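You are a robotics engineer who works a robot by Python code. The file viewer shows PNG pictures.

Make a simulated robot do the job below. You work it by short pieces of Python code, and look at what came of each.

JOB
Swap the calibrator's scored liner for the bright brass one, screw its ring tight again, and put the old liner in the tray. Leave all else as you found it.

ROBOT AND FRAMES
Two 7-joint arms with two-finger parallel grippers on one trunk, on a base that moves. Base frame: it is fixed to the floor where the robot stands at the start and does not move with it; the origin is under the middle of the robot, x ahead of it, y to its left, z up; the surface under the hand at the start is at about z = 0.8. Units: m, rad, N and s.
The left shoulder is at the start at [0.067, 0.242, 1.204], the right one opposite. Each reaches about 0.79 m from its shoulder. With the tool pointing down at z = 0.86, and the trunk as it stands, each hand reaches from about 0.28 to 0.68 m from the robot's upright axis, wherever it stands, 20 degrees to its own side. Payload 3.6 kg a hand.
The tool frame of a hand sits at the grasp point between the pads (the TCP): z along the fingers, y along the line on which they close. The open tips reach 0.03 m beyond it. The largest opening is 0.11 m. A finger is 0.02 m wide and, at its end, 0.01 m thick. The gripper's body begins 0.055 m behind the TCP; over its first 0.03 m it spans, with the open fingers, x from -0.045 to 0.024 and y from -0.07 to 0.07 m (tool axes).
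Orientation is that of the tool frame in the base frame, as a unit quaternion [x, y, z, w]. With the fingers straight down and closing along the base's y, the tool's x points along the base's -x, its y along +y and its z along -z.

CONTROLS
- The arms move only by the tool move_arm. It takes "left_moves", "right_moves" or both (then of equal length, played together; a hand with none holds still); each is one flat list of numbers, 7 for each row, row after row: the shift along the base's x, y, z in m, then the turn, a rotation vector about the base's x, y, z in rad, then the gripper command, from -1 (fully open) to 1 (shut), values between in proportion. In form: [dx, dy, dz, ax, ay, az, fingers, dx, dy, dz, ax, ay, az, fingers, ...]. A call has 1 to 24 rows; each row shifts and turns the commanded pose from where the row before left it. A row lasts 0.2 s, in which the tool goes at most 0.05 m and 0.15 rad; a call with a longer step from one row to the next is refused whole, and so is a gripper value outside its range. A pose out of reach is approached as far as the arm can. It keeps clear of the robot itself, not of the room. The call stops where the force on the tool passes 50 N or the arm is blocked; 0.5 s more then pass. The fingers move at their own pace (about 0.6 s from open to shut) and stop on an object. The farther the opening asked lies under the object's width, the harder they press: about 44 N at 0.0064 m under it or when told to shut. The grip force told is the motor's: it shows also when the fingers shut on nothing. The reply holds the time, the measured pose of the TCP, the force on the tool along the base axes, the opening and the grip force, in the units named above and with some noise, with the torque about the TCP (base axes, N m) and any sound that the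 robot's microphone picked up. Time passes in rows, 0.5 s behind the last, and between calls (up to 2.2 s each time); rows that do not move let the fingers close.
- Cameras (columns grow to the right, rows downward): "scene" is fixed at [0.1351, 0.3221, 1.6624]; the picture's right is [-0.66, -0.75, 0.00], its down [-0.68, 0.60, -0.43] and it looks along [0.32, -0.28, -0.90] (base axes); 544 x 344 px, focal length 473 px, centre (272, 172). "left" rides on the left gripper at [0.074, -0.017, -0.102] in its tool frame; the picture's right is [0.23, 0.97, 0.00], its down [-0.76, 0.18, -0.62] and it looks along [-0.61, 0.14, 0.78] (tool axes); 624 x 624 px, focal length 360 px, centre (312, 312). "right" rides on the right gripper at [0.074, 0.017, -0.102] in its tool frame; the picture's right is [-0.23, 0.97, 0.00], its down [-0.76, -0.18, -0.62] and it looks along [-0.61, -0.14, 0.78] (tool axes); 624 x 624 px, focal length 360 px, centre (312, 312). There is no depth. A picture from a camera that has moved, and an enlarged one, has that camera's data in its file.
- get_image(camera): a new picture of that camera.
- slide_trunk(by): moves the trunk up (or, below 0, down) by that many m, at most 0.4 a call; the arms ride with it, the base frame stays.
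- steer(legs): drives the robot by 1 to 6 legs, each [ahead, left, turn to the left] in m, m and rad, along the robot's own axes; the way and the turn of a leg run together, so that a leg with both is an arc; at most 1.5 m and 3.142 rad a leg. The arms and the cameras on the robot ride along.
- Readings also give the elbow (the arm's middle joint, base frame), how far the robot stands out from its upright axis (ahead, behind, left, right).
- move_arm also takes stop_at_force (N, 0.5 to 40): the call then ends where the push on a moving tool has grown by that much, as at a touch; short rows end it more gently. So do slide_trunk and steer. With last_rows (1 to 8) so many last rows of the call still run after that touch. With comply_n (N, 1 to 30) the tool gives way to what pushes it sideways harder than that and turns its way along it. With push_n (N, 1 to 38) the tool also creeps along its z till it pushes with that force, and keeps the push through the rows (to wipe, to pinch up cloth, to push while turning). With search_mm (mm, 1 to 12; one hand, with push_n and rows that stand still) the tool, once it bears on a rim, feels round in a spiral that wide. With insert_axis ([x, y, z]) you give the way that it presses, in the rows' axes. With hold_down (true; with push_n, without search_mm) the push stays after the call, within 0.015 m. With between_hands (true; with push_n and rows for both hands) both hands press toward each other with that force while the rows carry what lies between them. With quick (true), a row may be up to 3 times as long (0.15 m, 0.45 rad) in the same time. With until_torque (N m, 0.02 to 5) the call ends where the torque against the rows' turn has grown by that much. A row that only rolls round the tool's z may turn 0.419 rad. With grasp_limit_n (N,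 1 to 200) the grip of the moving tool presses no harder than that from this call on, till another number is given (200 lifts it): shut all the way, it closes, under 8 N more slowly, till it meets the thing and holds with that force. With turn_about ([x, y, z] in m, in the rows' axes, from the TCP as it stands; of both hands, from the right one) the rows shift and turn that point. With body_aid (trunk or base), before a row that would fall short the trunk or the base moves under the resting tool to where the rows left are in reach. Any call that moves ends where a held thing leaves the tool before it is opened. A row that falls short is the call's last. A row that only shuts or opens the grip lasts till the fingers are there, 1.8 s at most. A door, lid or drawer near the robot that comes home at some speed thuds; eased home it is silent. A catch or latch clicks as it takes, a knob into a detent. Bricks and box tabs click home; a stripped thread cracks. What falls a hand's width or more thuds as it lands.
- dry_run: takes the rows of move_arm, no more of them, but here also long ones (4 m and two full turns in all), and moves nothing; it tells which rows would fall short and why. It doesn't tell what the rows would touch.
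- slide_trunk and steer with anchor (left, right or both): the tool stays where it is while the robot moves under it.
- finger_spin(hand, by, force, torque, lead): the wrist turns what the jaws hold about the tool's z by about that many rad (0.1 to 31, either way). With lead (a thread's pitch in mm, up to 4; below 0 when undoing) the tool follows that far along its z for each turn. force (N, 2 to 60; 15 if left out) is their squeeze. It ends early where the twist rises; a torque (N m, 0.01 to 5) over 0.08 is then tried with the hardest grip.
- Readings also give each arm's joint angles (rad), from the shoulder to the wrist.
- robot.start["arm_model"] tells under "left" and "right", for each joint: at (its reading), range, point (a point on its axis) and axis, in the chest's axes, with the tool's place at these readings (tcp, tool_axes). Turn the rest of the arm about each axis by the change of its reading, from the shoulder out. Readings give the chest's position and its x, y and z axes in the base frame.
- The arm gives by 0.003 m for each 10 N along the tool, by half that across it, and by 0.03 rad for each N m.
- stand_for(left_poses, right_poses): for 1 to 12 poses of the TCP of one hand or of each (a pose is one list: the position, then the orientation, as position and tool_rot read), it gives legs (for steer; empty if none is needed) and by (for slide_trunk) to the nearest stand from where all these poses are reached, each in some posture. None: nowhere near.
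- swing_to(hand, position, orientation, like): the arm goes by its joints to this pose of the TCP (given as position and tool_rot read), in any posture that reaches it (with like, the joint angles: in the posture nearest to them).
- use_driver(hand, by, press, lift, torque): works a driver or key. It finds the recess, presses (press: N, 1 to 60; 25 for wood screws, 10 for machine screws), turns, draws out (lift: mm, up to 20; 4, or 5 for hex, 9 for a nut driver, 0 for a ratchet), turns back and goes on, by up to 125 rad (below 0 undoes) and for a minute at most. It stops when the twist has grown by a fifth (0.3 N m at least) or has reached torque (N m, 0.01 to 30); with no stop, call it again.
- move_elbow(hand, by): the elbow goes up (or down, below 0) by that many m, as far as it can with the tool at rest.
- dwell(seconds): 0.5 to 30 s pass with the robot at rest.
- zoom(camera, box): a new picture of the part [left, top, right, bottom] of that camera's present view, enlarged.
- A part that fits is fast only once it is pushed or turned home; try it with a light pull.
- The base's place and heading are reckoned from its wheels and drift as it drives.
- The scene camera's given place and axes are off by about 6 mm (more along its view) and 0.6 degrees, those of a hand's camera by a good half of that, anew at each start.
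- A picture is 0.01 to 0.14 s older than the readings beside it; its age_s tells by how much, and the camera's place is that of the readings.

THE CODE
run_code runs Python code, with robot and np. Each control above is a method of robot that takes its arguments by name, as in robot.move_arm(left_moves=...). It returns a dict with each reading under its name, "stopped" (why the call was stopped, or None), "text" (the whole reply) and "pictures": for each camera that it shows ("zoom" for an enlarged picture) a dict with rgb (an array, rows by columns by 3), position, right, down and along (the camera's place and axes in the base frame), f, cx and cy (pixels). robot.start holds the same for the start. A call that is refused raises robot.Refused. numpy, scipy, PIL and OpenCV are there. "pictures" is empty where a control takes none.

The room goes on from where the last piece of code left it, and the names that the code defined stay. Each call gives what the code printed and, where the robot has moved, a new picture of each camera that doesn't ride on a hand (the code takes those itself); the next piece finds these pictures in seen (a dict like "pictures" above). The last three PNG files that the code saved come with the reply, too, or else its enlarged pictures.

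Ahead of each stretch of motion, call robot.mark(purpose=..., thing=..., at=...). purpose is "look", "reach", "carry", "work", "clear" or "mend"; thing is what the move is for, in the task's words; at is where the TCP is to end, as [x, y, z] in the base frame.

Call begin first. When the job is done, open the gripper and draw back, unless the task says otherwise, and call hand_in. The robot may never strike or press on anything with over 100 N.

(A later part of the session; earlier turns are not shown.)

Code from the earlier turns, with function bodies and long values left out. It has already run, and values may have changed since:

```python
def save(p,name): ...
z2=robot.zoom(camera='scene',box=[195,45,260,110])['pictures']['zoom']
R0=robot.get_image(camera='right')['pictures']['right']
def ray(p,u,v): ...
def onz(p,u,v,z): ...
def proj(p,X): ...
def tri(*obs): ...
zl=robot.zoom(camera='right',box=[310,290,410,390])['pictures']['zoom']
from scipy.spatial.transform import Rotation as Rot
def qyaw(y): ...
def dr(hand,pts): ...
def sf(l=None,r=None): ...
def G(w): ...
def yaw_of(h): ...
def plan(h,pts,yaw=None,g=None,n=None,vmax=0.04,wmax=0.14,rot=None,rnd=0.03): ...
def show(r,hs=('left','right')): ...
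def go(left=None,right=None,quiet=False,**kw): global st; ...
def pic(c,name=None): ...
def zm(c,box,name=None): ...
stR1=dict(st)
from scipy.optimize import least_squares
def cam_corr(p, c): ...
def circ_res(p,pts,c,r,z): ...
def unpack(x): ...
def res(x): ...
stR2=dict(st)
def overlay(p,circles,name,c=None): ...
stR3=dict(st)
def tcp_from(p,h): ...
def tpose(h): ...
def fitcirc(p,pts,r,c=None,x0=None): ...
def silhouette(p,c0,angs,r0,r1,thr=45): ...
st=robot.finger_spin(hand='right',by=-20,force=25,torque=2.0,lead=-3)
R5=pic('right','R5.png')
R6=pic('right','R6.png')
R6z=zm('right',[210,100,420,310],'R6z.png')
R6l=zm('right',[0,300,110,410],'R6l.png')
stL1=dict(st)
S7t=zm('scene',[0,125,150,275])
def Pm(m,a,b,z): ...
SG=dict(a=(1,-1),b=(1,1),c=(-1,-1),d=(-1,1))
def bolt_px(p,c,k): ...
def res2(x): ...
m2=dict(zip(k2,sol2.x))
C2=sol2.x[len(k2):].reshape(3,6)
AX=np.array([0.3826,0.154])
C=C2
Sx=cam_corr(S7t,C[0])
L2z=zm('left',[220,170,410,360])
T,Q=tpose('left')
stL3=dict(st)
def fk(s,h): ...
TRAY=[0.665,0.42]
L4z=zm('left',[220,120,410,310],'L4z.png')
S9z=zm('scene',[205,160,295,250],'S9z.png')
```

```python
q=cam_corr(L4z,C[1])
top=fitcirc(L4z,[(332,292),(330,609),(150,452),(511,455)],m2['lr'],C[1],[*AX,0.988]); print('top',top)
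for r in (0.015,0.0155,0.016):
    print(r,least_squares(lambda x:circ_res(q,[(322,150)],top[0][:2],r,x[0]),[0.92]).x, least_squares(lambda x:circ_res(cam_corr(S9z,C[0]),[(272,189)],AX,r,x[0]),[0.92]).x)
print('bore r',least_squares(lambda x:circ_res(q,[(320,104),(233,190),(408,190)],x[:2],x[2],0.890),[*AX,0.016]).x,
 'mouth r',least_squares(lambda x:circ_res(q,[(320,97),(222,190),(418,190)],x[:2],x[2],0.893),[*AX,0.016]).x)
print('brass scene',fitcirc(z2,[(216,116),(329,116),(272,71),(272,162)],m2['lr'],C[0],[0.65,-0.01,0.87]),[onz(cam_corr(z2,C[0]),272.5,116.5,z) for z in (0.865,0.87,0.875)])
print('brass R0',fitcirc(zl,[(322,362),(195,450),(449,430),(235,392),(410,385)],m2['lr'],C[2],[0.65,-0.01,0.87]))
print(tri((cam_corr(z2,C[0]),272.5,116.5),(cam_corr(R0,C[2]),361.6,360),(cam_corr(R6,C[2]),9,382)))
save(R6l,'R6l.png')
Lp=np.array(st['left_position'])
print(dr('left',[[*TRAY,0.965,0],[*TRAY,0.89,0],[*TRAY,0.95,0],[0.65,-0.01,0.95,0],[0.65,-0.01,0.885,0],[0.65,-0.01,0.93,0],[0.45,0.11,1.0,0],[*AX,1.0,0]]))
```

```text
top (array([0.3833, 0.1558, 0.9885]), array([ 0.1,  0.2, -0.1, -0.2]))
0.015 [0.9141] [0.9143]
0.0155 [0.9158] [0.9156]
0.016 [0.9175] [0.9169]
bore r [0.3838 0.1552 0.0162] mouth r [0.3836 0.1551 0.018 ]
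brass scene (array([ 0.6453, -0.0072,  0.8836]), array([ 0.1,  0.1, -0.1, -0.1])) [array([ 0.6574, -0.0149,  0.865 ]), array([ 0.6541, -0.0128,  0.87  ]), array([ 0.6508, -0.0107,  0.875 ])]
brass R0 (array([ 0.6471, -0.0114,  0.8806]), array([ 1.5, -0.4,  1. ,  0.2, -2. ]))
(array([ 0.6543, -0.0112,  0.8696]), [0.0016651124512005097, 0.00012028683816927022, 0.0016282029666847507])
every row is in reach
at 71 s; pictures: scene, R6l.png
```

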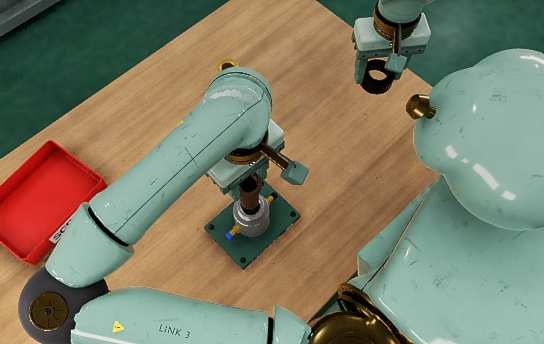

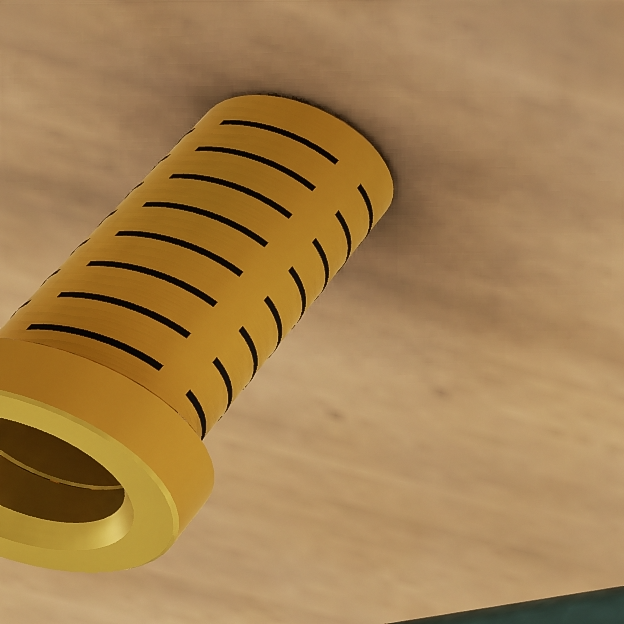

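```python
def pose(h):
    T,Q=tpose(h); F=fk(st,h)[0]-[0,0,0.001]
    return (T+np.array(st[h+'_position'])+F)/3,Q
robot.mark(purpose='carry',thing="scored liner",at=[*TRAY,0.895])
go(left=plan('left',[[*TRAY,0.965],[*TRAY,0.908]],yaw=0,rnd=0.04),quiet=True)
print(st['stopped'],pose('left')[0],st['left_wrist_force'],st['left_elbow'])
if st['stopped'] is None:
    go(left=[[0,0,-0.002,0,0,0,1]]*12,stop_at_force=2.5)
print(pose('left')[0],pose('left')[1].apply([0,0,1]))
L5=pic('left','L5.png'); S10=zm('scene',[0,110,170,280],'S10.png')
```

```text
None [0.6645 0.4203 0.9042] [-0.5, 0.7, -1.5] [0.378, 0.3955, 1.0553]
t 75.5 stopped stopped in row 5 (left hand): the force on the tool changed by as much as was asked; the commanded pose now lies on the row's line, as far along as the tool got
   left_position: [0.6651, 0.4192, 0.9008]
   left_tool_rot: [0.0, 1.0, -0.002, 0.001]
   left_wrist_force: [-0.5, 0.8, -2.5]
   left_torque: [-0.03, 0.02, 0.01]
   left_grip_width: 0.0433
   left_grasp_force: 17.6
   left_joint angles: [1.614, 0.586, -0.941, 0.691, 1.829, -2.185, 0.773]
   left_elbow: [0.3753, 0.3972, 1.054]
   left joints allow a turn about the tool's z of: [3.665, -2.269]
   chest position: [0.0877, 0.0004, 1.0944]
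   stopped in row 5 (left hand): the force on the tool changed by as much as was asked; the commanded pose now lies on the row's line, as far along as the tool got
[0.6643 0.4196 0.9002] [ 0.0022 -0.0027 -1.    ]
at 76 s; pictures: scene, L5.png, S10.png
```

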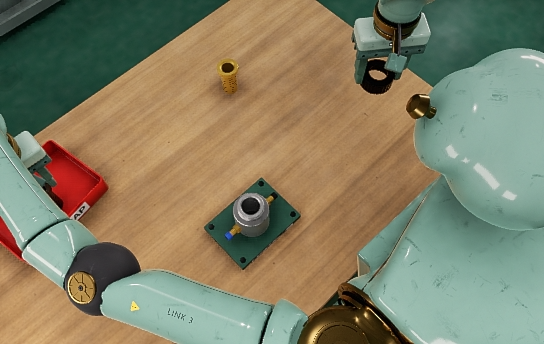

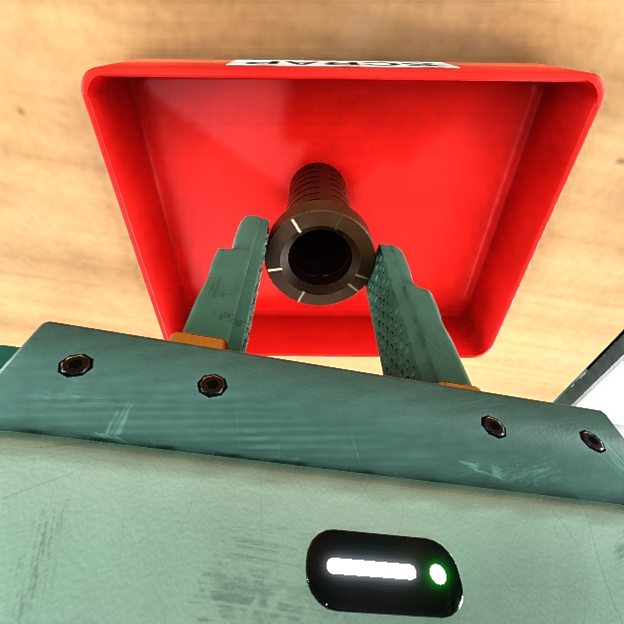

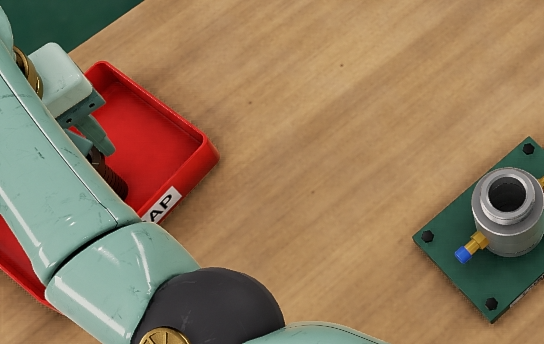

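```python
go(left=[[0,0,-0.0015,0,0,0,1]]*7,stop_at_force=4.5)
print(pose('left')[0])
L5z=zm('left',[260,130,380,250],'L5z.png')
```

```text
t 76.7 stopped stopped in row 3 (left hand): the force on the tool changed by as much as was asked; the commanded pose now lies on the row's line, as far along as the tool got
   left_position: [0.6635, 0.4189, 0.8999]
   left_tool_rot: [0.0, 1.0, -0.001, 0.001]
   left_wrist_force: [-0.8, -0.8, -0.5]
   left_torque: [0.01, -0.05, 0.01]
   left_grip_width: 0.0433
   left_grasp_force: 17.4
   left_joint angles: [1.611, 0.59, -0.939, 0.702, 1.831, -2.187, 0.778]
   left_elbow: [0.3785, 0.398, 1.0514]
   left joints allow a turn about the tool's z of: [3.665, -2.269]
   chest position: [0.0874, 0.0003, 1.0944]
   stopped in row 3 (left hand): the force on the tool changed by as much as was asked; the commanded pose now lies on the row's line, as far along as the tool got
[0.6631 0.4192 0.9003]
at 77 s; pictures: scene, L5z.png
```

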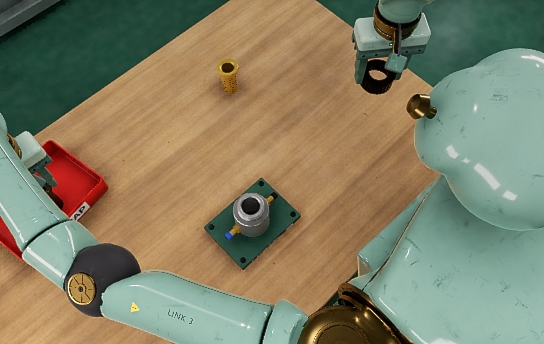

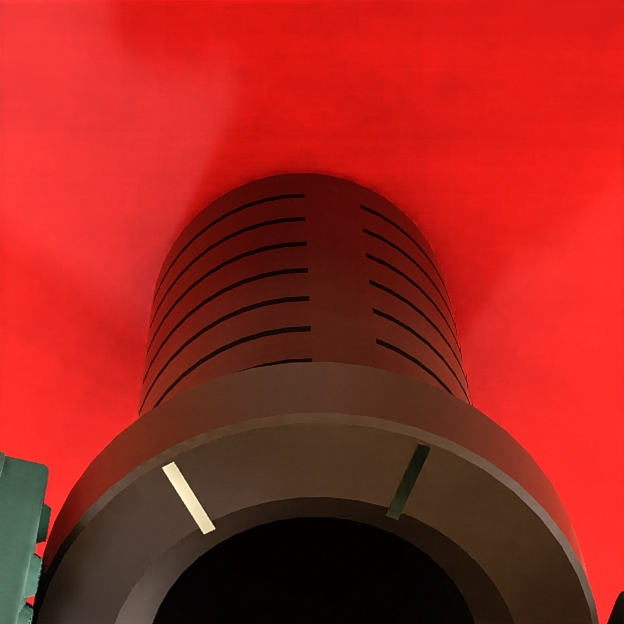

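```python
NB=np.array([0.650,-0.0105])
P=pose('left')[0]
robot.mark(purpose='clear',thing="scored liner",at=[P[0],P[1],0.95])
go(left=[[0,0,0,0,0,0,G(0.07)]],quiet=True); print(st['left_grip_width'])
robot.mark(purpose='reach',thing="bright brass liner",at=[*NB,0.896])
rows=plan('left',[[P[0],P[1],0.955],[*NB,0.94]],yaw=0,rnd=0.025,vmax=0.045); print(len(rows))
go(left=rows)
print(pose('left')[0]); stL6=dict(st); PL6=pose('left')
L6=pic('left','L6.png'); L6z=zm('left',[230,130,400,300],'L6z.png'); S11=zm('scene',[0,110,170,280],'S11.png')
```

```text
0.0697
12
t 80.5 stopped None
   left_position: [0.6504, -0.0108, 0.9404]
   left_tool_rot: [0.0, 1.0, -0.001, 0.0]
   left_wrist_force: [0.1, 0.2, -0.6]
   left_torque: [-0.02, 0.0, -0.02]
   left_grip_width: 0.0697
   left_grasp_force: 0.2
   left_joint angles: [1.812, -0.265, -1.162, 0.382, 1.918, -2.122, 1.351]
   left_elbow: [0.3987, 0.1377, 1.0991]
   left joints allow a turn about the tool's z of: [4.363, -1.571]
   chest position: [0.0876, 0.0002, 1.0944]
[ 0.6503 -0.0099  0.9408]
at 80 s; pictures: scene, L6.png, L6z.png, S11.png
```

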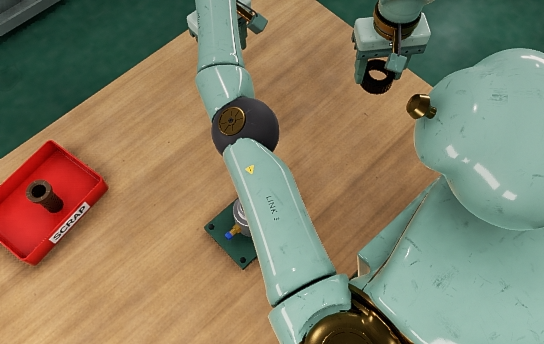

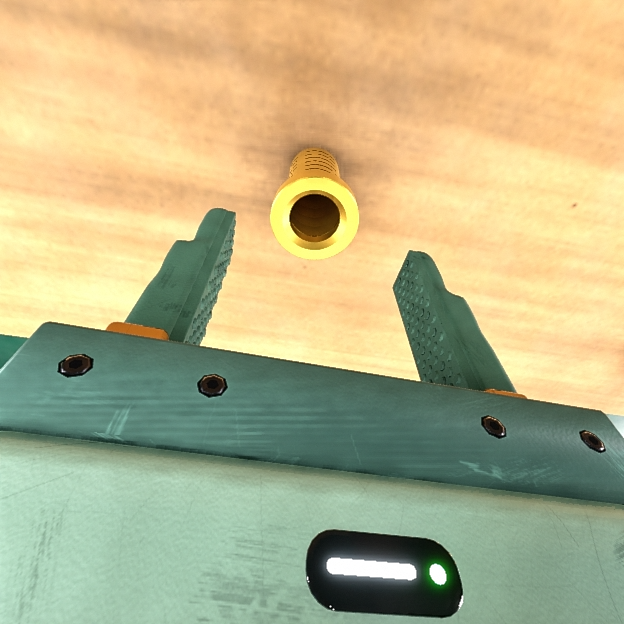

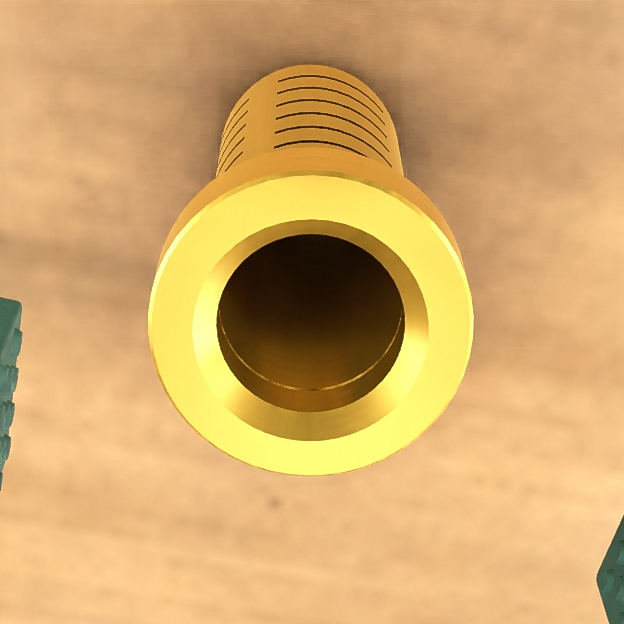

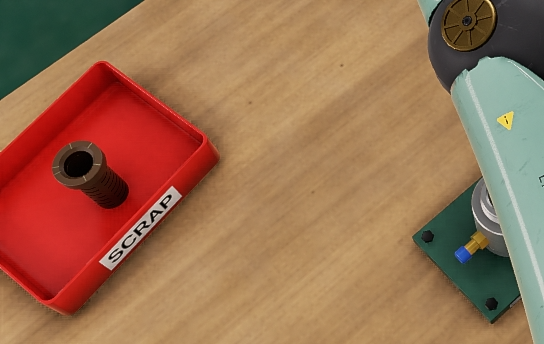

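```python
def intool(p,h,X):
    T,Q=tcp_from(p,h); return Q.inv().apply(X-T)
held=intool(L4z,'left',top[0]); print('old in tool',held)
f6=fitcirc(L6z,[(312,170),(311,476),(148,322),(474,322)],m2['lr'],C[1],[*NB,0.876]); print(f6)
now=intool(L6z,'left',f6[0]); print('new in tool',now)
want=np.array([0.0,held[1],held[2]])
d=PL6[1].apply(now-want); print('shift',d,PL6[0]+d)
assert np.abs(d[:2]).max()<0.01 and -0.052<d[2]<-0.035
robot.mark(purpose='reach',thing="bright brass liner",at=[float(x) for x in PL6[0]+d])
go(left=[[*(d*w),0,0,0,G(0.058)] for w in (0.2,0.35,0.3,0.15)])
L7=pic('left','L7.png'); L7z=zm('left',[220,170,410,360],'L7z.png')
```

```text
old in tool [-0.0003  0.      0.0221]
(array([ 0.653 , -0.0107,  0.8778]), array([-0.4, -0.5,  0.4,  0.4]))
new in tool [-0.0026 -0.0019  0.0639]
shift [ 0.0026 -0.002  -0.0418] [ 0.6529 -0.0119  0.899 ]
t 81.7 stopped None
   left_position: [0.6537, -0.0131, 0.8997]
   left_tool_rot: [-0.002, 1.0, 0.0, 0.0]
   left_wrist_force: [-0.1, 0.6, 0.4]
   left_torque: [0.02, -0.01, 0.01]
   left_grip_width: 0.0576
   left_grasp_force: 0.0
   left_joint angles: [1.772, -0.335, -1.187, 0.225, 1.822, -1.976, 1.196]
   left_elbow: [0.392, 0.1135, 1.0871]
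   left joints allow a turn about the tool's z of: [4.189, -1.92]
   chest position: [0.0874, 0.0, 1.0945]
at 82 s; pictures: scene, L7.png, L7z.png
```

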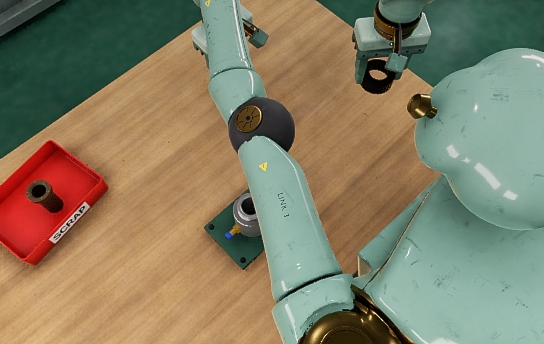

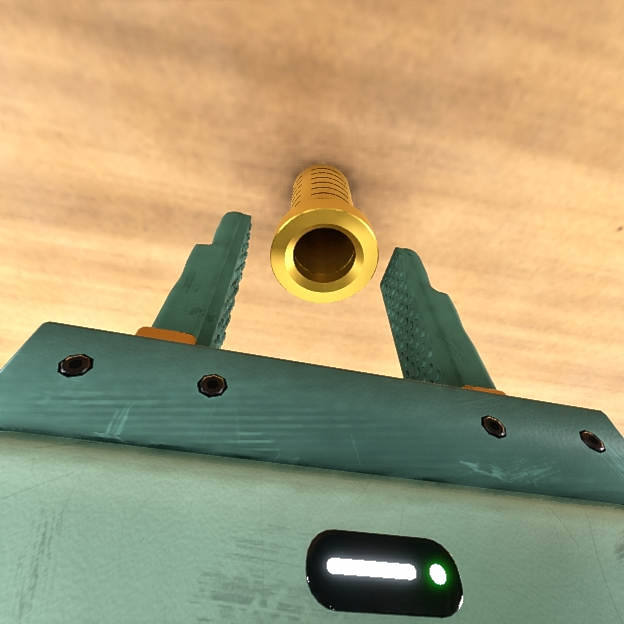

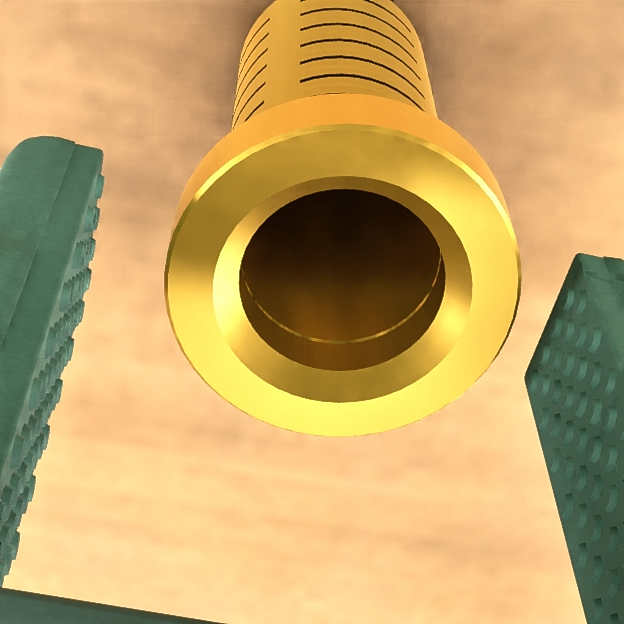

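```python
f7=fitcirc(L7z,[(343,124),(342,436),(164,283),(521,283)],m2['lr'],C[1],[*NB,0.876]); now=intool(L7z,'left',f7[0]); print(f7,now)
d=tpose('left')[1].apply(now-want); print(d); assert np.abs(d).max()<0.004
go(left=[[*d,0,0,0,G(0.051)],[0,0,0,0,0,0,1]],grasp_limit_n=20,quiet=True)
print(st['left_grip_width'],st['left_grasp_force'],st['left_wrist_force'],st['stopped'])
L8z=zm('left',[220,120,410,310],'L8z.png')
assert 0.041<st['left_grip_width']<0.045
P=pose('left')[0]
robot.mark(purpose='carry',thing="bright brass liner",at=[0.3835,0.154,0.9235])
rows=plan('left',[[P[0]-0.003,P[1]+0.002,0.945],[0.47,0.10,1.012],[0.3835,0.154,1.008]],yaw=0,rnd=0.025,vmax=0.035); print(len(rows))
go(left=rows); stL9=dict(st); print(pose('left')[0],fk(st,'left'))
L9=pic('left'); L9z=zm('left',[220,120,410,310],'L9z.png'); S12=zm('scene',[205,160,295,250],'S12.png')
```

```text
(array([ 0.6537, -0.0109,  0.8753]), array([-0.5, -0.6,  0.5,  0.5])) [-0.0004  0.0016  0.0244]
[ 0.0004  0.0015 -0.0023]
0.0434 17.7 [0.4, -1.2, 1.5] None
12
t 85.8 stopped None
   left_position: [0.3849, 0.1534, 1.0068]
   left_tool_rot: [-0.001, 1.0, 0.001, 0.0]
   left_wrist_force: [0.3, -0.4, -2.0]
   left_torque: [-0.01, 0.0, 0.01]
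   left_grip_width: 0.0434
   left_grasp_force: 17.3
   left_joint angles: [1.965, 0.752, -1.328, 2.26, 2.656, -2.201, 2.332]
   left_elbow: [0.3492, 0.4358, 1.1338]
   left joints allow a turn about the tool's z of: [5.585, -1.571]
   chest position: [0.089, 0.0005, 1.0934]
[0.3843 0.154  1.0063] (array([0.3844, 0.1542, 1.0058]), array([-0.001 ,  0.0014, -1.    ]))
at 86 s; pictures: scene, L8z.png, L9z.png, S12.png
```

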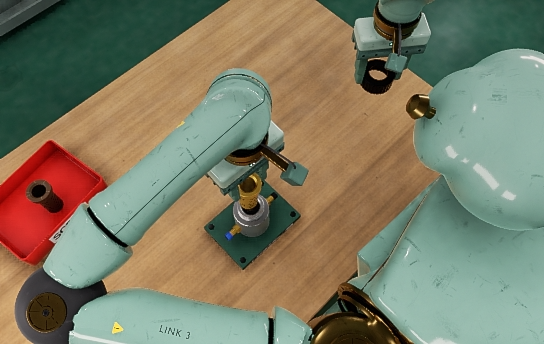

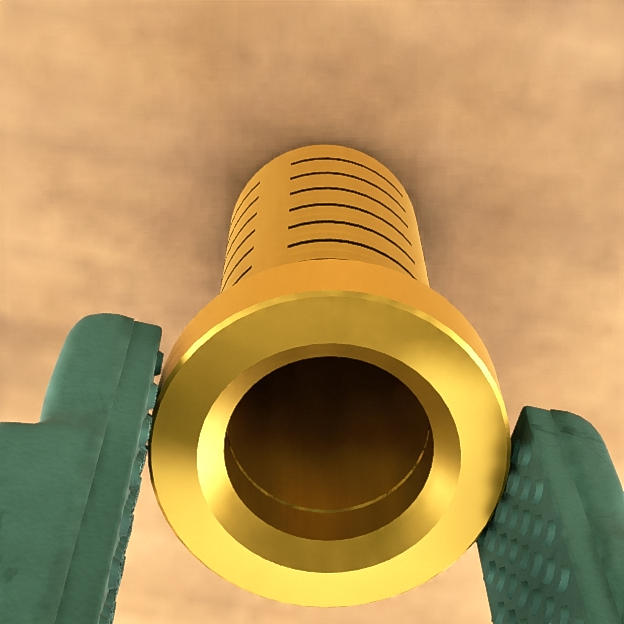

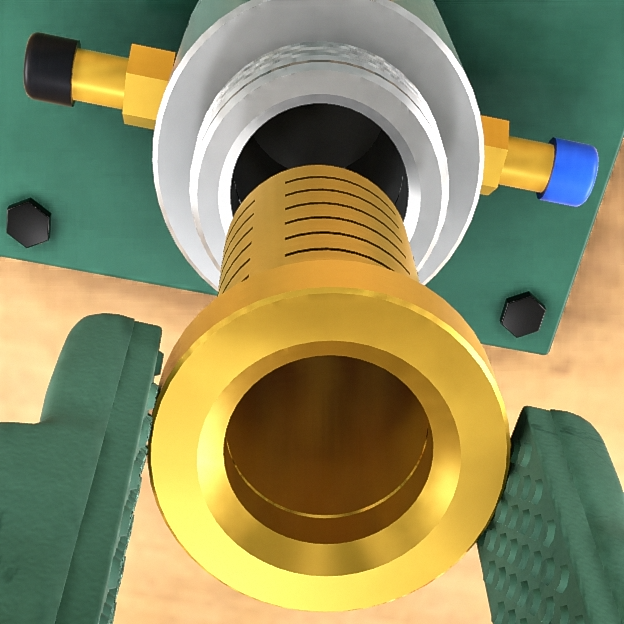

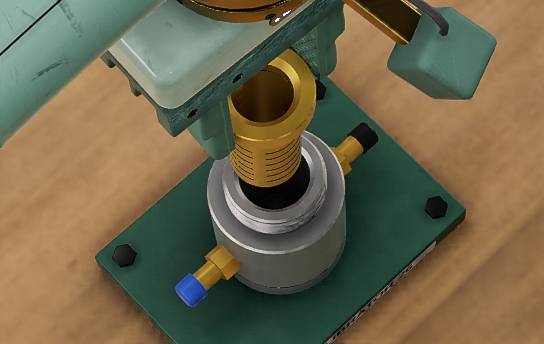

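```python
def circ3(p,pts,c,n,r):
    n=np.array(n)/np.linalg.norm(n); out=[]
    for u,v in pts:
        o,d=ray(p,u,v); X=o+d*((c-o)@n)/(d@n); e=X-c; Y=c+e/np.linalg.norm(e)*r
        out.append(np.linalg.norm(proj(p,Y)-[u,v])*np.sign(np.linalg.norm(e)-r))
    return np.array(out)
def fitliner(p,toppts,botpts,Ln,rb,x0):
    q=cam_corr(p,C[1])
    def f(x):
        n=np.array([x[3],x[4],-1.0]); n/=np.linalg.norm(n)
        return np.r_[circ3(q,toppts,x[:3],n,m2['lr']),circ3(q,botpts,x[:3]+n*Ln,n,rb),x[4]/0.01]
    s=least_squares(f,[*x0,0,0],x_scale=0.001); return s.x,np.round(s.fun,1)
Ln,rb=0.075,0.0152
a=fitliner(L4z,[(332,291),(330,609),(149,452),(511,455)],[(322,150),(245,190),(395,190)],Ln,rb,[*AX,.988]);print('old',a)
b=fitliner(L8z,[(332,291),(330,607),(149,452),(510,455)],[(324,145),(243,190),(403,190)],Ln,rb,[*NB,.877]);print('new on table',b)
c=fitliner(L9z,[(332,288),(330,611),(149,452),(510,455)],[(319,165),(240,205),(397,205)],Ln,rb,[*AX,.986]);print('new now',c)
def bore(p,pts): 
    q=cam_corr(p,C[1]); return least_squares(lambda x:circ_res(q,pts,x[:2],x[2],0.890),[*AX,0.016]).x
b4=bore(L4z,[(320,104),(233,190),(408,190)]); b9=bore(L9z,[(319,103),(231,190),(408,190)]); print(b4,b9)
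print('old top-bore',a[0][:2]-b4[:2],'new top-bore',c[0][:2]-b9[:2],'new tip-bore',c[0][:2]+Ln*c[0][3:5]-b9[:2])
L9y=zm('left',[265,130,370,235],'L9y.png')
```

```text
old (array([ 0.3832,  0.1557,  0.9887,  0.009 , -0.0099]), array([-0.2, -0.3,  0.1,  0.3, -0.1,  0.2, -0.1, -1. ]))
new on table (array([ 0.6545, -0.011 ,  0.8758, -0.0008, -0.0063]), array([-0. ,  0. , -0.2, -0.1, -1.1,  1.2,  1. , -0.6]))
new now (array([ 0.3838,  0.1542,  0.9853,  0.0387, -0.0049]), array([-0.1, -0.2, -0.2, -0.1, -2.4,  2.3,  2.1, -0.5]))
[0.3838 0.1552 0.0162] [0.3835 0.1534 0.0162]
old top-bore [-0.0006  0.0005] new top-bore [0.0003 0.0008] new tip-bore [0.0032 0.0004]
at 86 s; pictures: L9y.png
```

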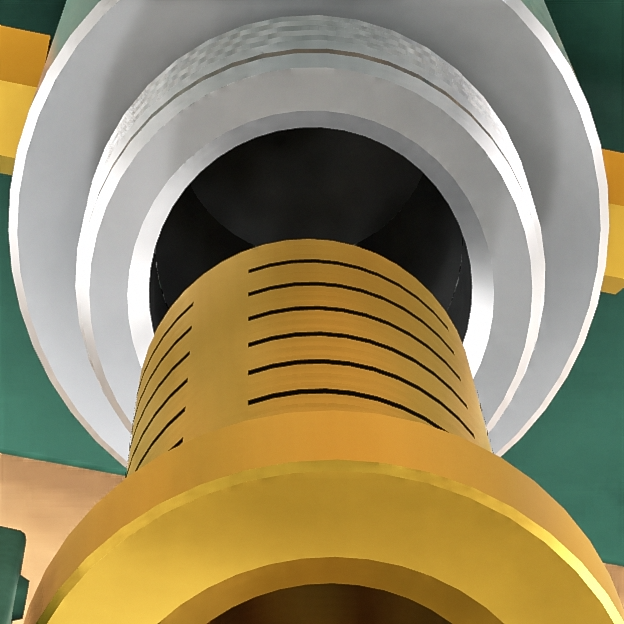

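```python
robot.mark(purpose='carry',thing="bright brass liner",at=[0.3835,0.154,0.9235])
rows=[[0,0,-0.003,0,0.019,0,1],[0,0,-0.004,0,0.018,0,1]]+[[0,0,-0.004,0,0,0,1]]*5+[[0,0,-0.0125,0,0,0,1]]*4+[[0,0,-0.0015,0,0,0,1]]*9
go(left=rows,stop_at_force=7); print(pose('left')[0],fk(st,'left'))
L10=pic('left','L10.png'); L10z=zm('left',[220,170,410,360],'L10z.png'); S13=zm('scene',[215,170,285,240],'S13.png')
```

```text
t 91.1 stopped stopped in row 18 (left hand): the force on the tool changed by as much as was asked; the commanded pose now lies on the row's line, as far along as the tool got
   left_position: [0.3818, 0.1538, 0.925]
   left_tool_rot: [-0.001, 1.0, 0.003, -0.013]
   left_wrist_force: [3.4, 2.8, -0.4]
   left_torque: [0.06, -0.11, 0.0]
   left_grip_width: 0.0434
   left_grasp_force: 17.4
   left_joint angles: [1.712, 0.761, -1.363, 2.313, 2.379, -2.145, 2.297]
   left_elbow: [0.3531, 0.4369, 1.0696]
   left joints allow a turn about the tool's z of: [5.76, -1.571]
   chest position: [0.0878, 0.0006, 1.0955]
   stopped in row 18 (left hand): the force on the tool changed by as much as was asked; the commanded pose now lies on the row's line, as far along as the tool got
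[0.3824 0.1541 0.9249] (array([0.3821, 0.1539, 0.9259]), array([-0.0283,  0.0061, -0.9996]))
at 91 s; pictures: scene, L10.png, L10z.png, S13.png
```

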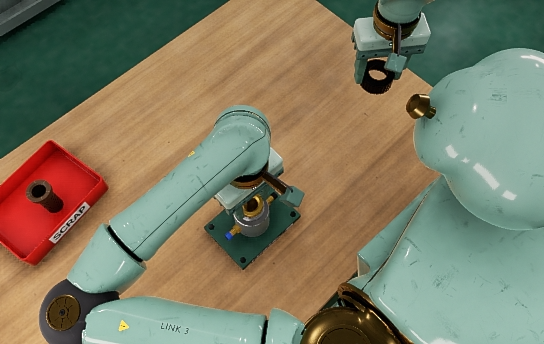

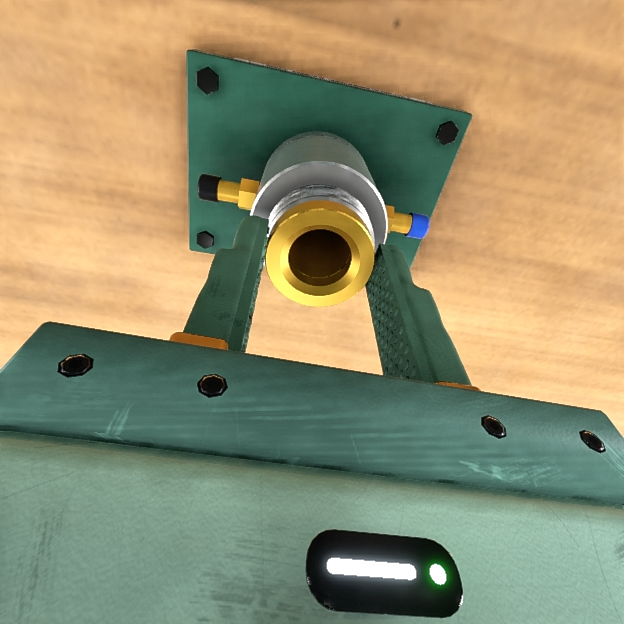

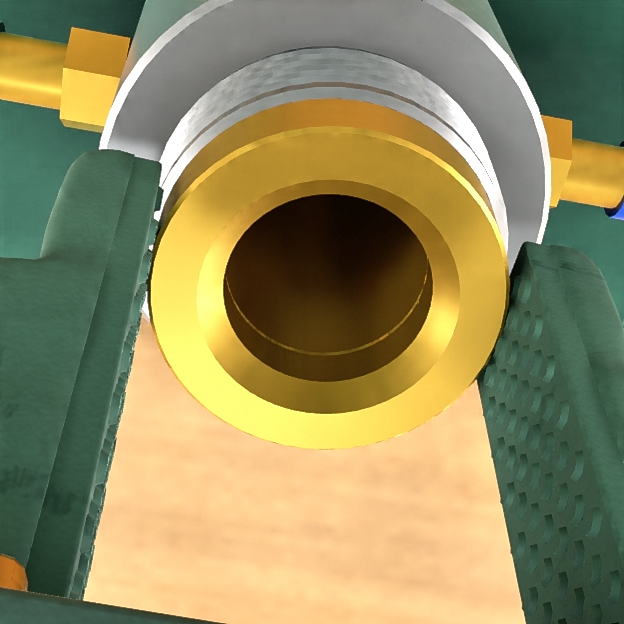

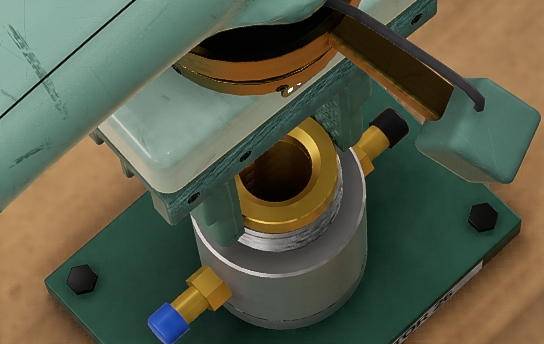

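```python
LPARK=[0.42,0.42,1.0]
robot.mark(purpose='clear',thing="bright brass liner",at=LPARK)
go(left=[[0,0,0,0,0,0,G(0.07)]],quiet=True); print(st['left_grip_width'],st['left_wrist_force'])
L11z=zm('left',[220,170,410,360],'L11z.png'); S14=zm('scene',[215,170,285,240],'S14.png')
R7z=zm('right',[210,160,420,370],'R7z.png')
PL=pose('left')[0]; PR=pose('right')[0]; print(PL,PR,yaw_of('right'))
print(robot.dry_run(left_moves=[0,0,0.05,0,0,0,-1,*(np.array(LPARK)-PL-[0,0,0.05]),0,-0.03,0,-1],right_moves=[0,0,0,0,0,0,1,*(np.r_[AX,0.97]-PR),0,0,1.3,1])['text'])
```

```text
0.0697 [-0.2, 0.0, -0.4]
[0.3815 0.154  0.9256] [ 0.3986 -0.1619  0.9905] -0.5975215908025243
every row is in reach
at 93 s; pictures: scene, L11z.png, S14.png, R7z.png
```

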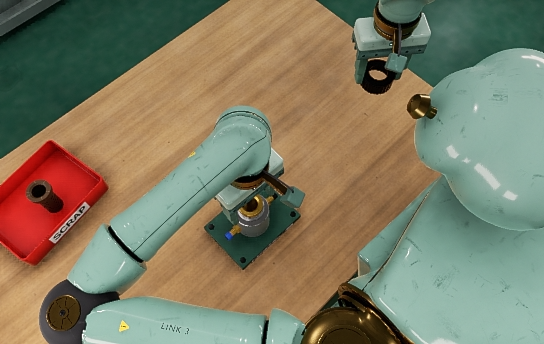

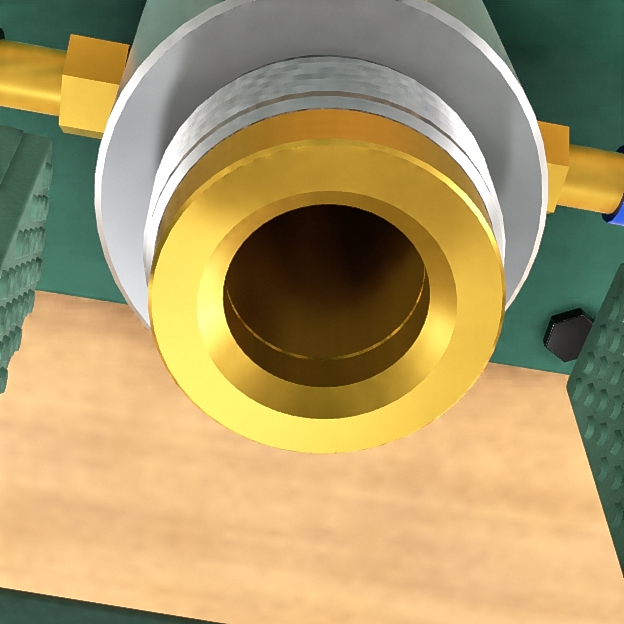

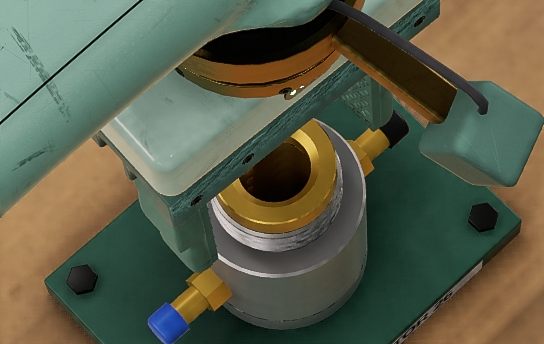

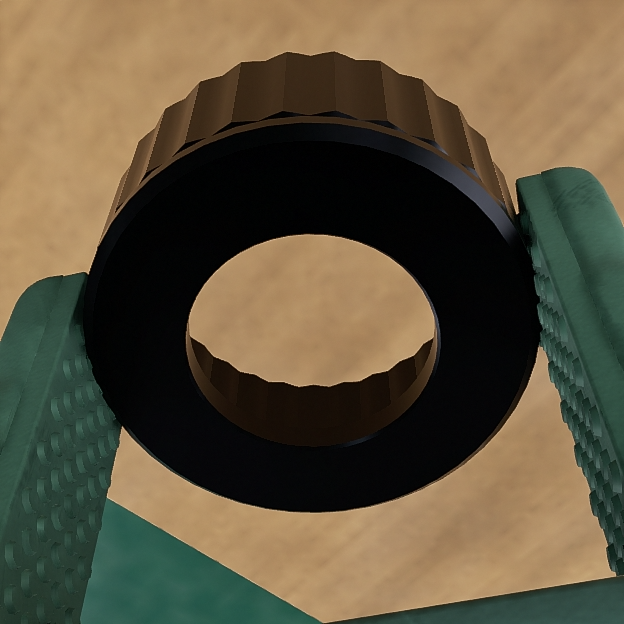

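```python
robot.mark(purpose='carry',thing="calibrator's ring",at=[0.3823,0.154,0.927])
b=plan('left',[PL+[0,0,0.055],LPARK],yaw=0,n=12,rnd=0.022); a=plan('right',[[0.3823,0.154,0.975],[0.3823,0.154,0.958]],yaw=0.7,n=12)
print(np.abs(a).max(0),np.abs(b).max(0))
go(left=b,right=a); print(pose('right')[0],fk(st,'right'))
R8=pic('right','R8.png'); R8z=zm('right',[210,100,420,310],'R8z.png'); S15=zm('scene',[205,160,295,250],'S15.png')
```

```text
[0.0016 0.0308 0.0123 0.0002 0.0004 0.1213 1.    ] [0.0042 0.0292 0.0293 0.0004 0.0025 0.0001 0.2727]
t 95.9 stopped None
   left_position: [0.42, 0.4202, 0.998]
   left_tool_rot: [0.0, 1.0, -0.002, -0.009]
   left_wrist_force: [0.7, -0.8, 1.5]
   left_torque: [-0.04, 0.0, 0.01]
   left_grip_width: 0.0697
   left_grasp_force: 0.1
   left_joint angles: [1.784, 1.428, -1.21, 1.988, 2.637, -2.416, 1.504]
   left_elbow: [0.1799, 0.5463, 1.0969]
   right_position: [0.3825, 0.1529, 0.9589]
   right_tool_rot: [-0.345, 0.939, 0.0, 0.001]
   right_wrist_force: [0.7, -0.3, -0.6]
   right_torque: [-0.02, 0.01, 0.02]
   right_grip_width: 0.0588
   right_grasp_force: 21.8
   right_joint angles: [2.244, -0.271, -1.766, 1.473, -1.585, 1.578, -2.665]
   right_elbow: [0.3746, -0.1304, 1.2076]
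   left joints allow a turn about the tool's z of: [4.712, -1.571]
   right joints allow a turn about the tool's z of: [5.585, -0.349]
   chest position: [0.0879, -0.0002, 1.0952]
[0.3817 0.1528 0.9586] (array([0.3813, 0.1524, 0.9592]), array([ 0.0032, -0.0003, -1.    ]))
at 96 s; pictures: scene, R8.png, R8z.png, S15.png
```

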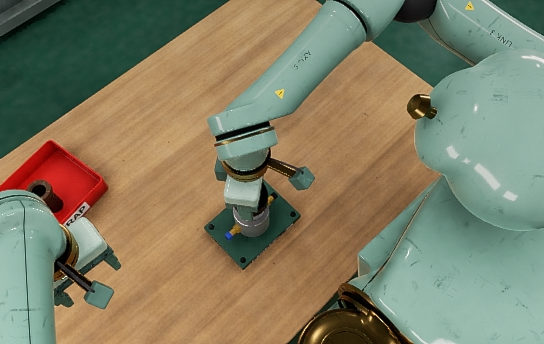

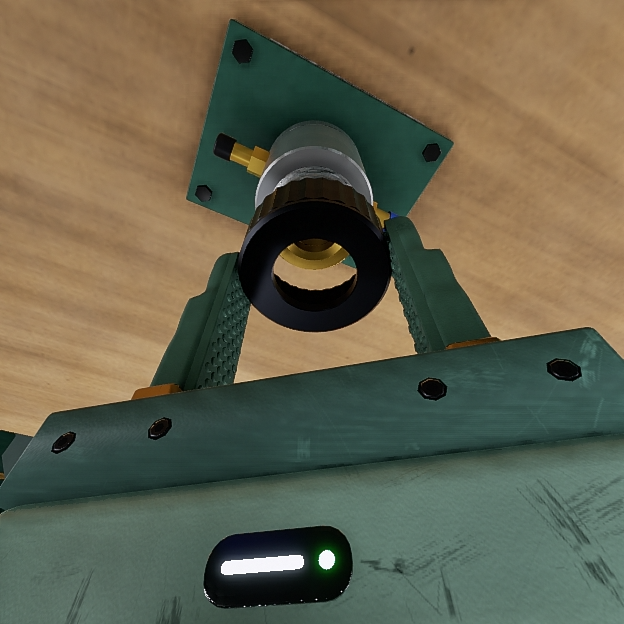

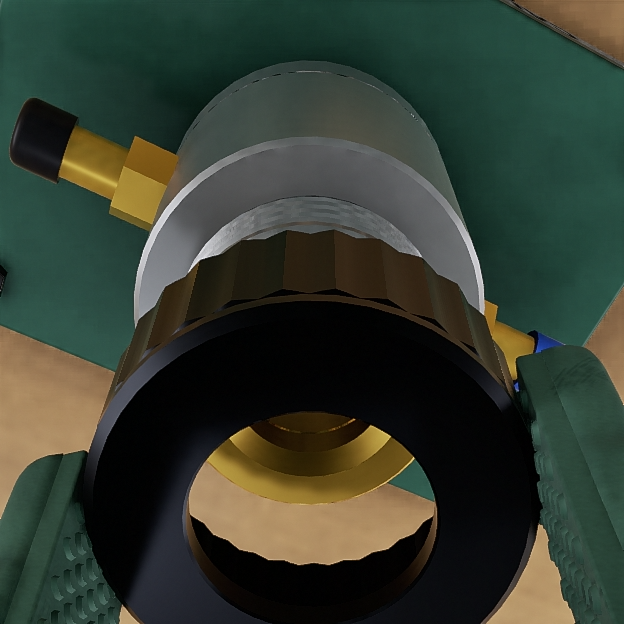

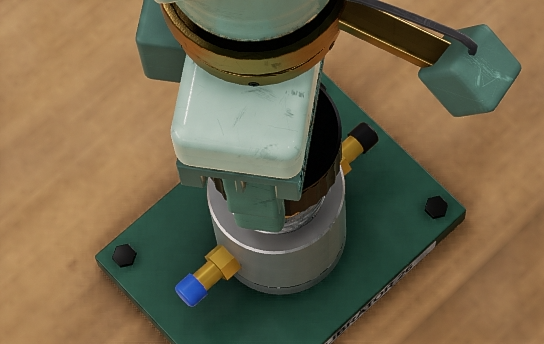

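```python
fr=fitcirc(R7z,silhouette(R7z,(312,315),list(range(35,150,12)),180,240),0.0298,C[2],[0.4,-0.16,0.977]); rt=intool(R7z,'right',fr[0]); print('ring top in tool',rt,fr[1])
fr2=fitcirc(R7z,[(313,124),(313,512),(85,310),(540,310)],0.0298,C[2],[0.4,-0.16,0.977]); rt2=intool(R7z,'right',fr2[0]); print('ring top in tool',rt2,fr2[1])
def offs(p,pts):
    fb=fitcirc(p,pts,m2['br'],C[2],[*AX,0.877]); T,Q=tcp_from(p,'right'); rb_=T+Q.apply(rt2+[0,0,0.025]); return fb,rb_,fb[0]-rb_
o6=offs(R6z,[(320,114),(157,255),(482,255)]); o8=offs(R8z,[(312,144),(139,295),(480,295)]); print(o6); print(o8)
def viabolts(p,ks):
    q=cam_corr(p,C[2]); T,Q=tcp_from(p,'right'); obs=[(k,bolt_px(p,C[2],k)) for k in ks]
    s=least_squares(lambda x:np.concatenate([proj(q,Pm(m2,SG[k][0]*m2['ba'],SG[k][1]*m2['bb'],m2['bz'])+x)-uv for k,uv in obs]),np.zeros(3))
    return np.r_[m2['cx'],m2['cy'],m2['nbz']]+s.x-(T+Q.apply(rt2+[0,0,0.025])),np.round(s.fun,1)
for p in (R5,R6,R8): print(viabolts(p,'acd'))
```

```text
ring top in tool [ 0.0005 -0.0002  0.0148] [ 1.  -1.4 -0.2  0.5 -0.3  0.5  0.1  0.   0.1 -0.2]
ring top in tool [-0.0007 -0.0005  0.016 ] [-0.7 -0.8  0.7  0.7]
((array([0.3828, 0.1539, 0.8771]), array([-0.1, -0. ,  0. ])), array([0.3847, 0.1538, 0.9303]), array([-0.0019,  0.0002, -0.0532]))
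((array([0.3828, 0.1531, 0.8769]), array([-0. ,  0.1, -0.1])), array([0.3825, 0.1532, 0.9177]), array([ 0.0003, -0.0001, -0.0409]))
(array([-0.0007, -0.0004, -0.0145]), array([-0.1,  0.1,  0.1, -0.1, -0.1,  0. ]))
(array([-0.0018,  0.    , -0.0537]), array([-0.1, -0. ,  0.2, -0.1, -0.1,  0.2]))
(array([ 0.0004, -0.0003, -0.0405]), array([-0.1, -0.1,  0.1, -0.1, -0. ,  0.2]))
at 96 s; pictures: none, as the robot has not moved
```

```python
robot.mark(purpose='carry',thing="calibrator's ring",at=[0.3823,0.154,0.928])
rows=[[0.0003,0.0002,-0.004,0,0,0,1]]*2+[[0,0,-0.004,0,0,0,1]]*4+[[0,0,-0.0015,0,0,0,1]]*8
go(right=rows,stop_at_force=7); print(pose('right')[0],fk(st,'right'))
R9=pic('right'); R9z=zm('right',[210,160,420,370],'R9z.png'); S16=zm('scene',[205,160,295,250],'S16.png'); print(viabolts(R9,'acd'))
```

```text
t 99.1 stopped stopped in row 13 (right hand): the force on the tool changed by as much as was asked; the commanded pose now lies on the row's line, as far along as the tool got
   right_position: [0.382, 0.1547, 0.9272]
   right_tool_rot: [-0.345, 0.939, -0.001, 0.001]
   right_wrist_force: [-1.9, -0.1, -1.1]
   right_torque: [-0.06, 0.01, 0.0]
   right_grip_width: 0.0586
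   right_grasp_force: 21.6
   right_joint angles: [2.187, -0.286, -1.812, 1.478, -1.614, 1.524, -2.628]
   right_elbow: [0.3798, -0.1242, 1.19]
   right joints allow a turn about the tool's z of: [5.585, -0.349]
   chest position: [0.0877, -0.0003, 1.0951]
   stopped in row 13 (right hand): the force on the tool changed by as much as was asked; the commanded pose now lies on the row's line, as far along as the tool got
[0.3828 0.1537 0.927 ] (array([0.383 , 0.1527, 0.9279]), array([ 0.0029, -0.0032, -1.    ]))
(array([-0.0012, -0.0007, -0.0094]), array([-0.1, -0. ,  0.2, -0.1, -0.1,  0.2]))
at 99 s; pictures: scene, R9z.png, S16.png
```

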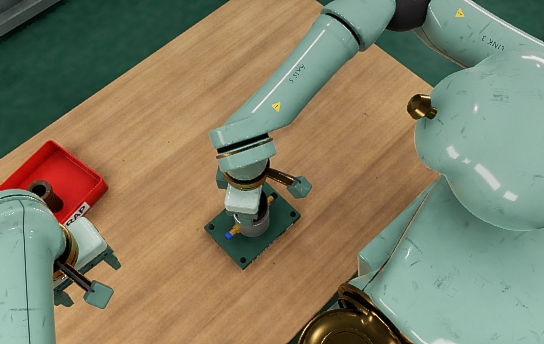

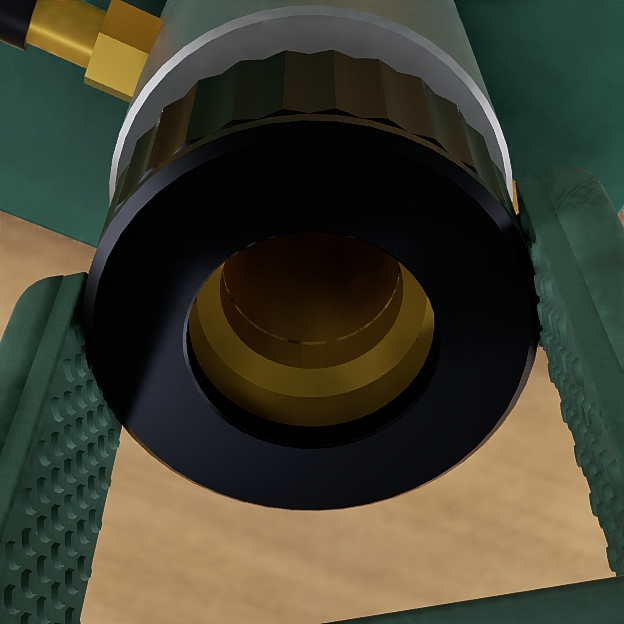

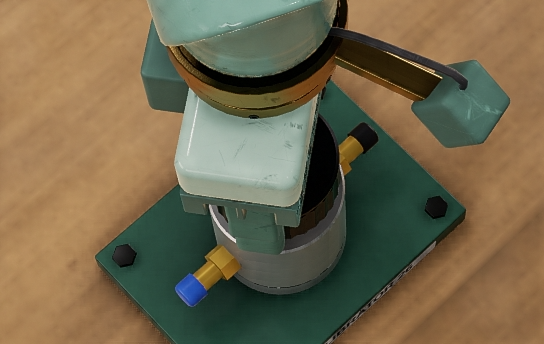

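```python
robot.mark(purpose='work',thing="calibrator's ring",at=[0.3823,0.154,0.918])
rows=[[0,0,0,0,0,-a,1] for a in [0.08,0.16]+[0.25]*12+[0.15]]
go(right=rows,push_n=4,until_torque=0.5); print(pose('right')[0],fk(st,'right'),yaw_of('right'))
R10=pic('right','R10.png'); R10z=zm('right',[210,160,420,370],'R10z.png'); S17=zm('scene',[205,160,295,250],'S17.png')
```

```text
t 102.5 stopped None
   right_position: [0.3834, 0.1533, 0.9269]
   right_tool_rot: [0.974, 0.227, -0.001, -0.002]
   right_wrist_force: [-2.2, 2.3, 3.2]
   right_torque: [-0.09, -0.02, 0.04]
   right_grip_width: 0.0586
   right_grasp_force: 22.2
   right_joint angles: [2.143, -0.274, -1.778, 1.478, -1.677, 1.566, 0.754]
   right_elbow: [0.383, -0.1304, 1.1743]
   right joints allow a turn about the tool's z of: [2.269, -3.665]
   chest position: [0.0876, 0.0001, 1.0952]
[0.3833 0.1538 0.9263] (array([0.3833, 0.1534, 0.927 ]), array([-0.0027,  0.003 , -1.0001])) -2.6843868951806766
at 102 s; pictures: scene, R10.png, R10z.png, S17.png
```

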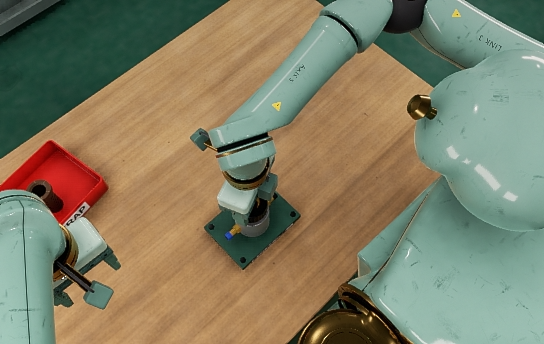

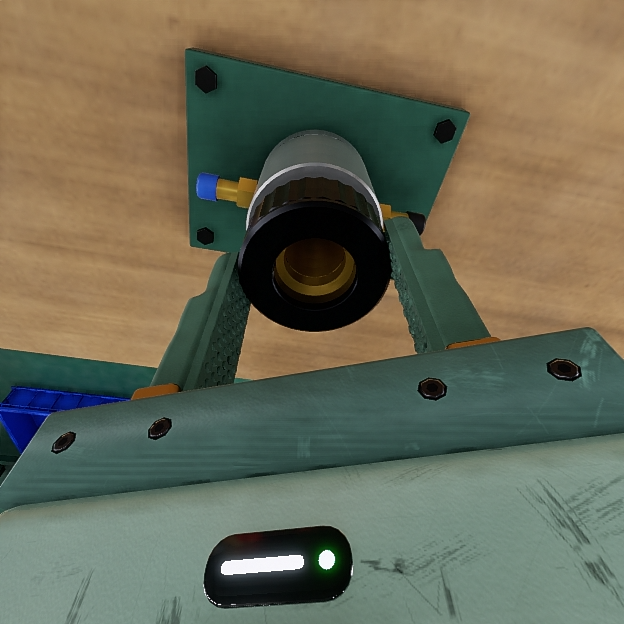

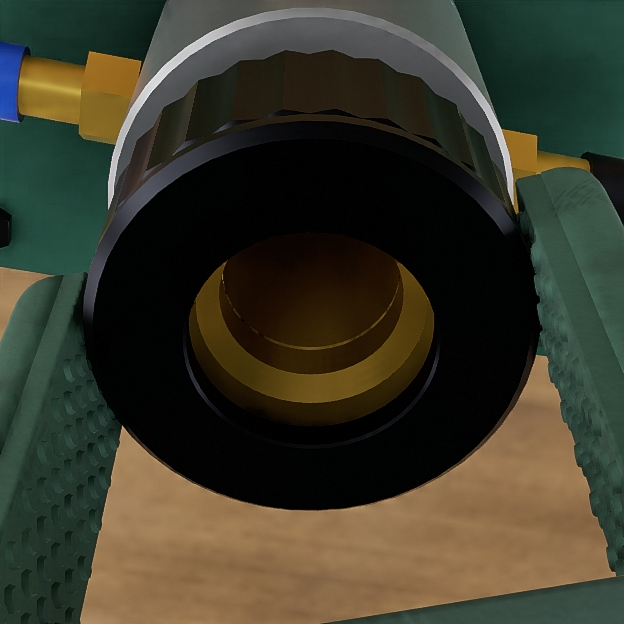

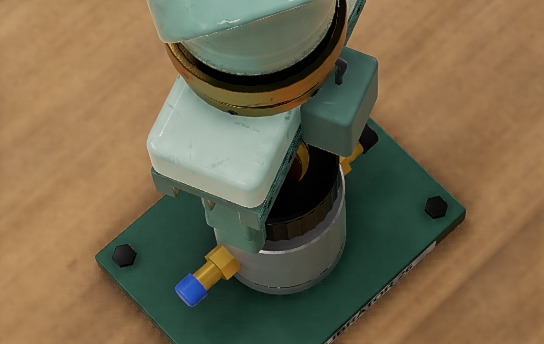

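```python
print(viabolts(R10,'abd'))
robot.mark(purpose='work',thing="calibrator's ring",at=[0.3823,0.154,0.918])
st=robot.finger_spin(hand='right',by=22,force=25,torque=1.2,lead=3); show(st,['right'])
print(pose('right')[0],fk(st,'right'),yaw_of('right'))
R11=pic('right','R11.png'); R11z=zm('right',[210,160,420,370],'R11z.png'); S18=zm('scene',[205,160,295,250],'S18.png')
```

```text
(array([ 0.0013,  0.0004, -0.0084]), array([-0. , -0.2, -0.1,  0.1,  0.1,  0.1]))
t 150.8 stopped it turns too hard, or the strokes slip, at about 1.13 N m
   right_position: [0.3833, 0.1533, 0.9215]
   right_tool_rot: [0.877, 0.48, -0.01, 0.005]
   right_wrist_force: [-0.1, 0.2, -0.4]
   right_mean force: [0.05, 0.88, -0.78]
   right_torque: [-0.01, -0.01, -0.01]
   right_grip_width: 0.0742
   right_grasp_force: 0.0
   right_joint angles: [2.189, -0.3, -1.834, 1.457, -1.581, 1.518, 0.192]
   right_elbow: [0.3769, -0.1253, 1.1875]
   chest position: [0.0878, -0.0004, 1.0952]
   fingers rolled: 15.83
   strokes: 9
   stopped: it turns too hard, or the strokes slip, at about 1.13 N m
[0.3831 0.1532 0.9219] (array([0.3831, 0.1527, 0.9231]), array([-0.0136, -0.0165, -0.9998])) -2.137411715999586
at 151 s; pictures: scene, R11.png, R11z.png, S18.png
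```

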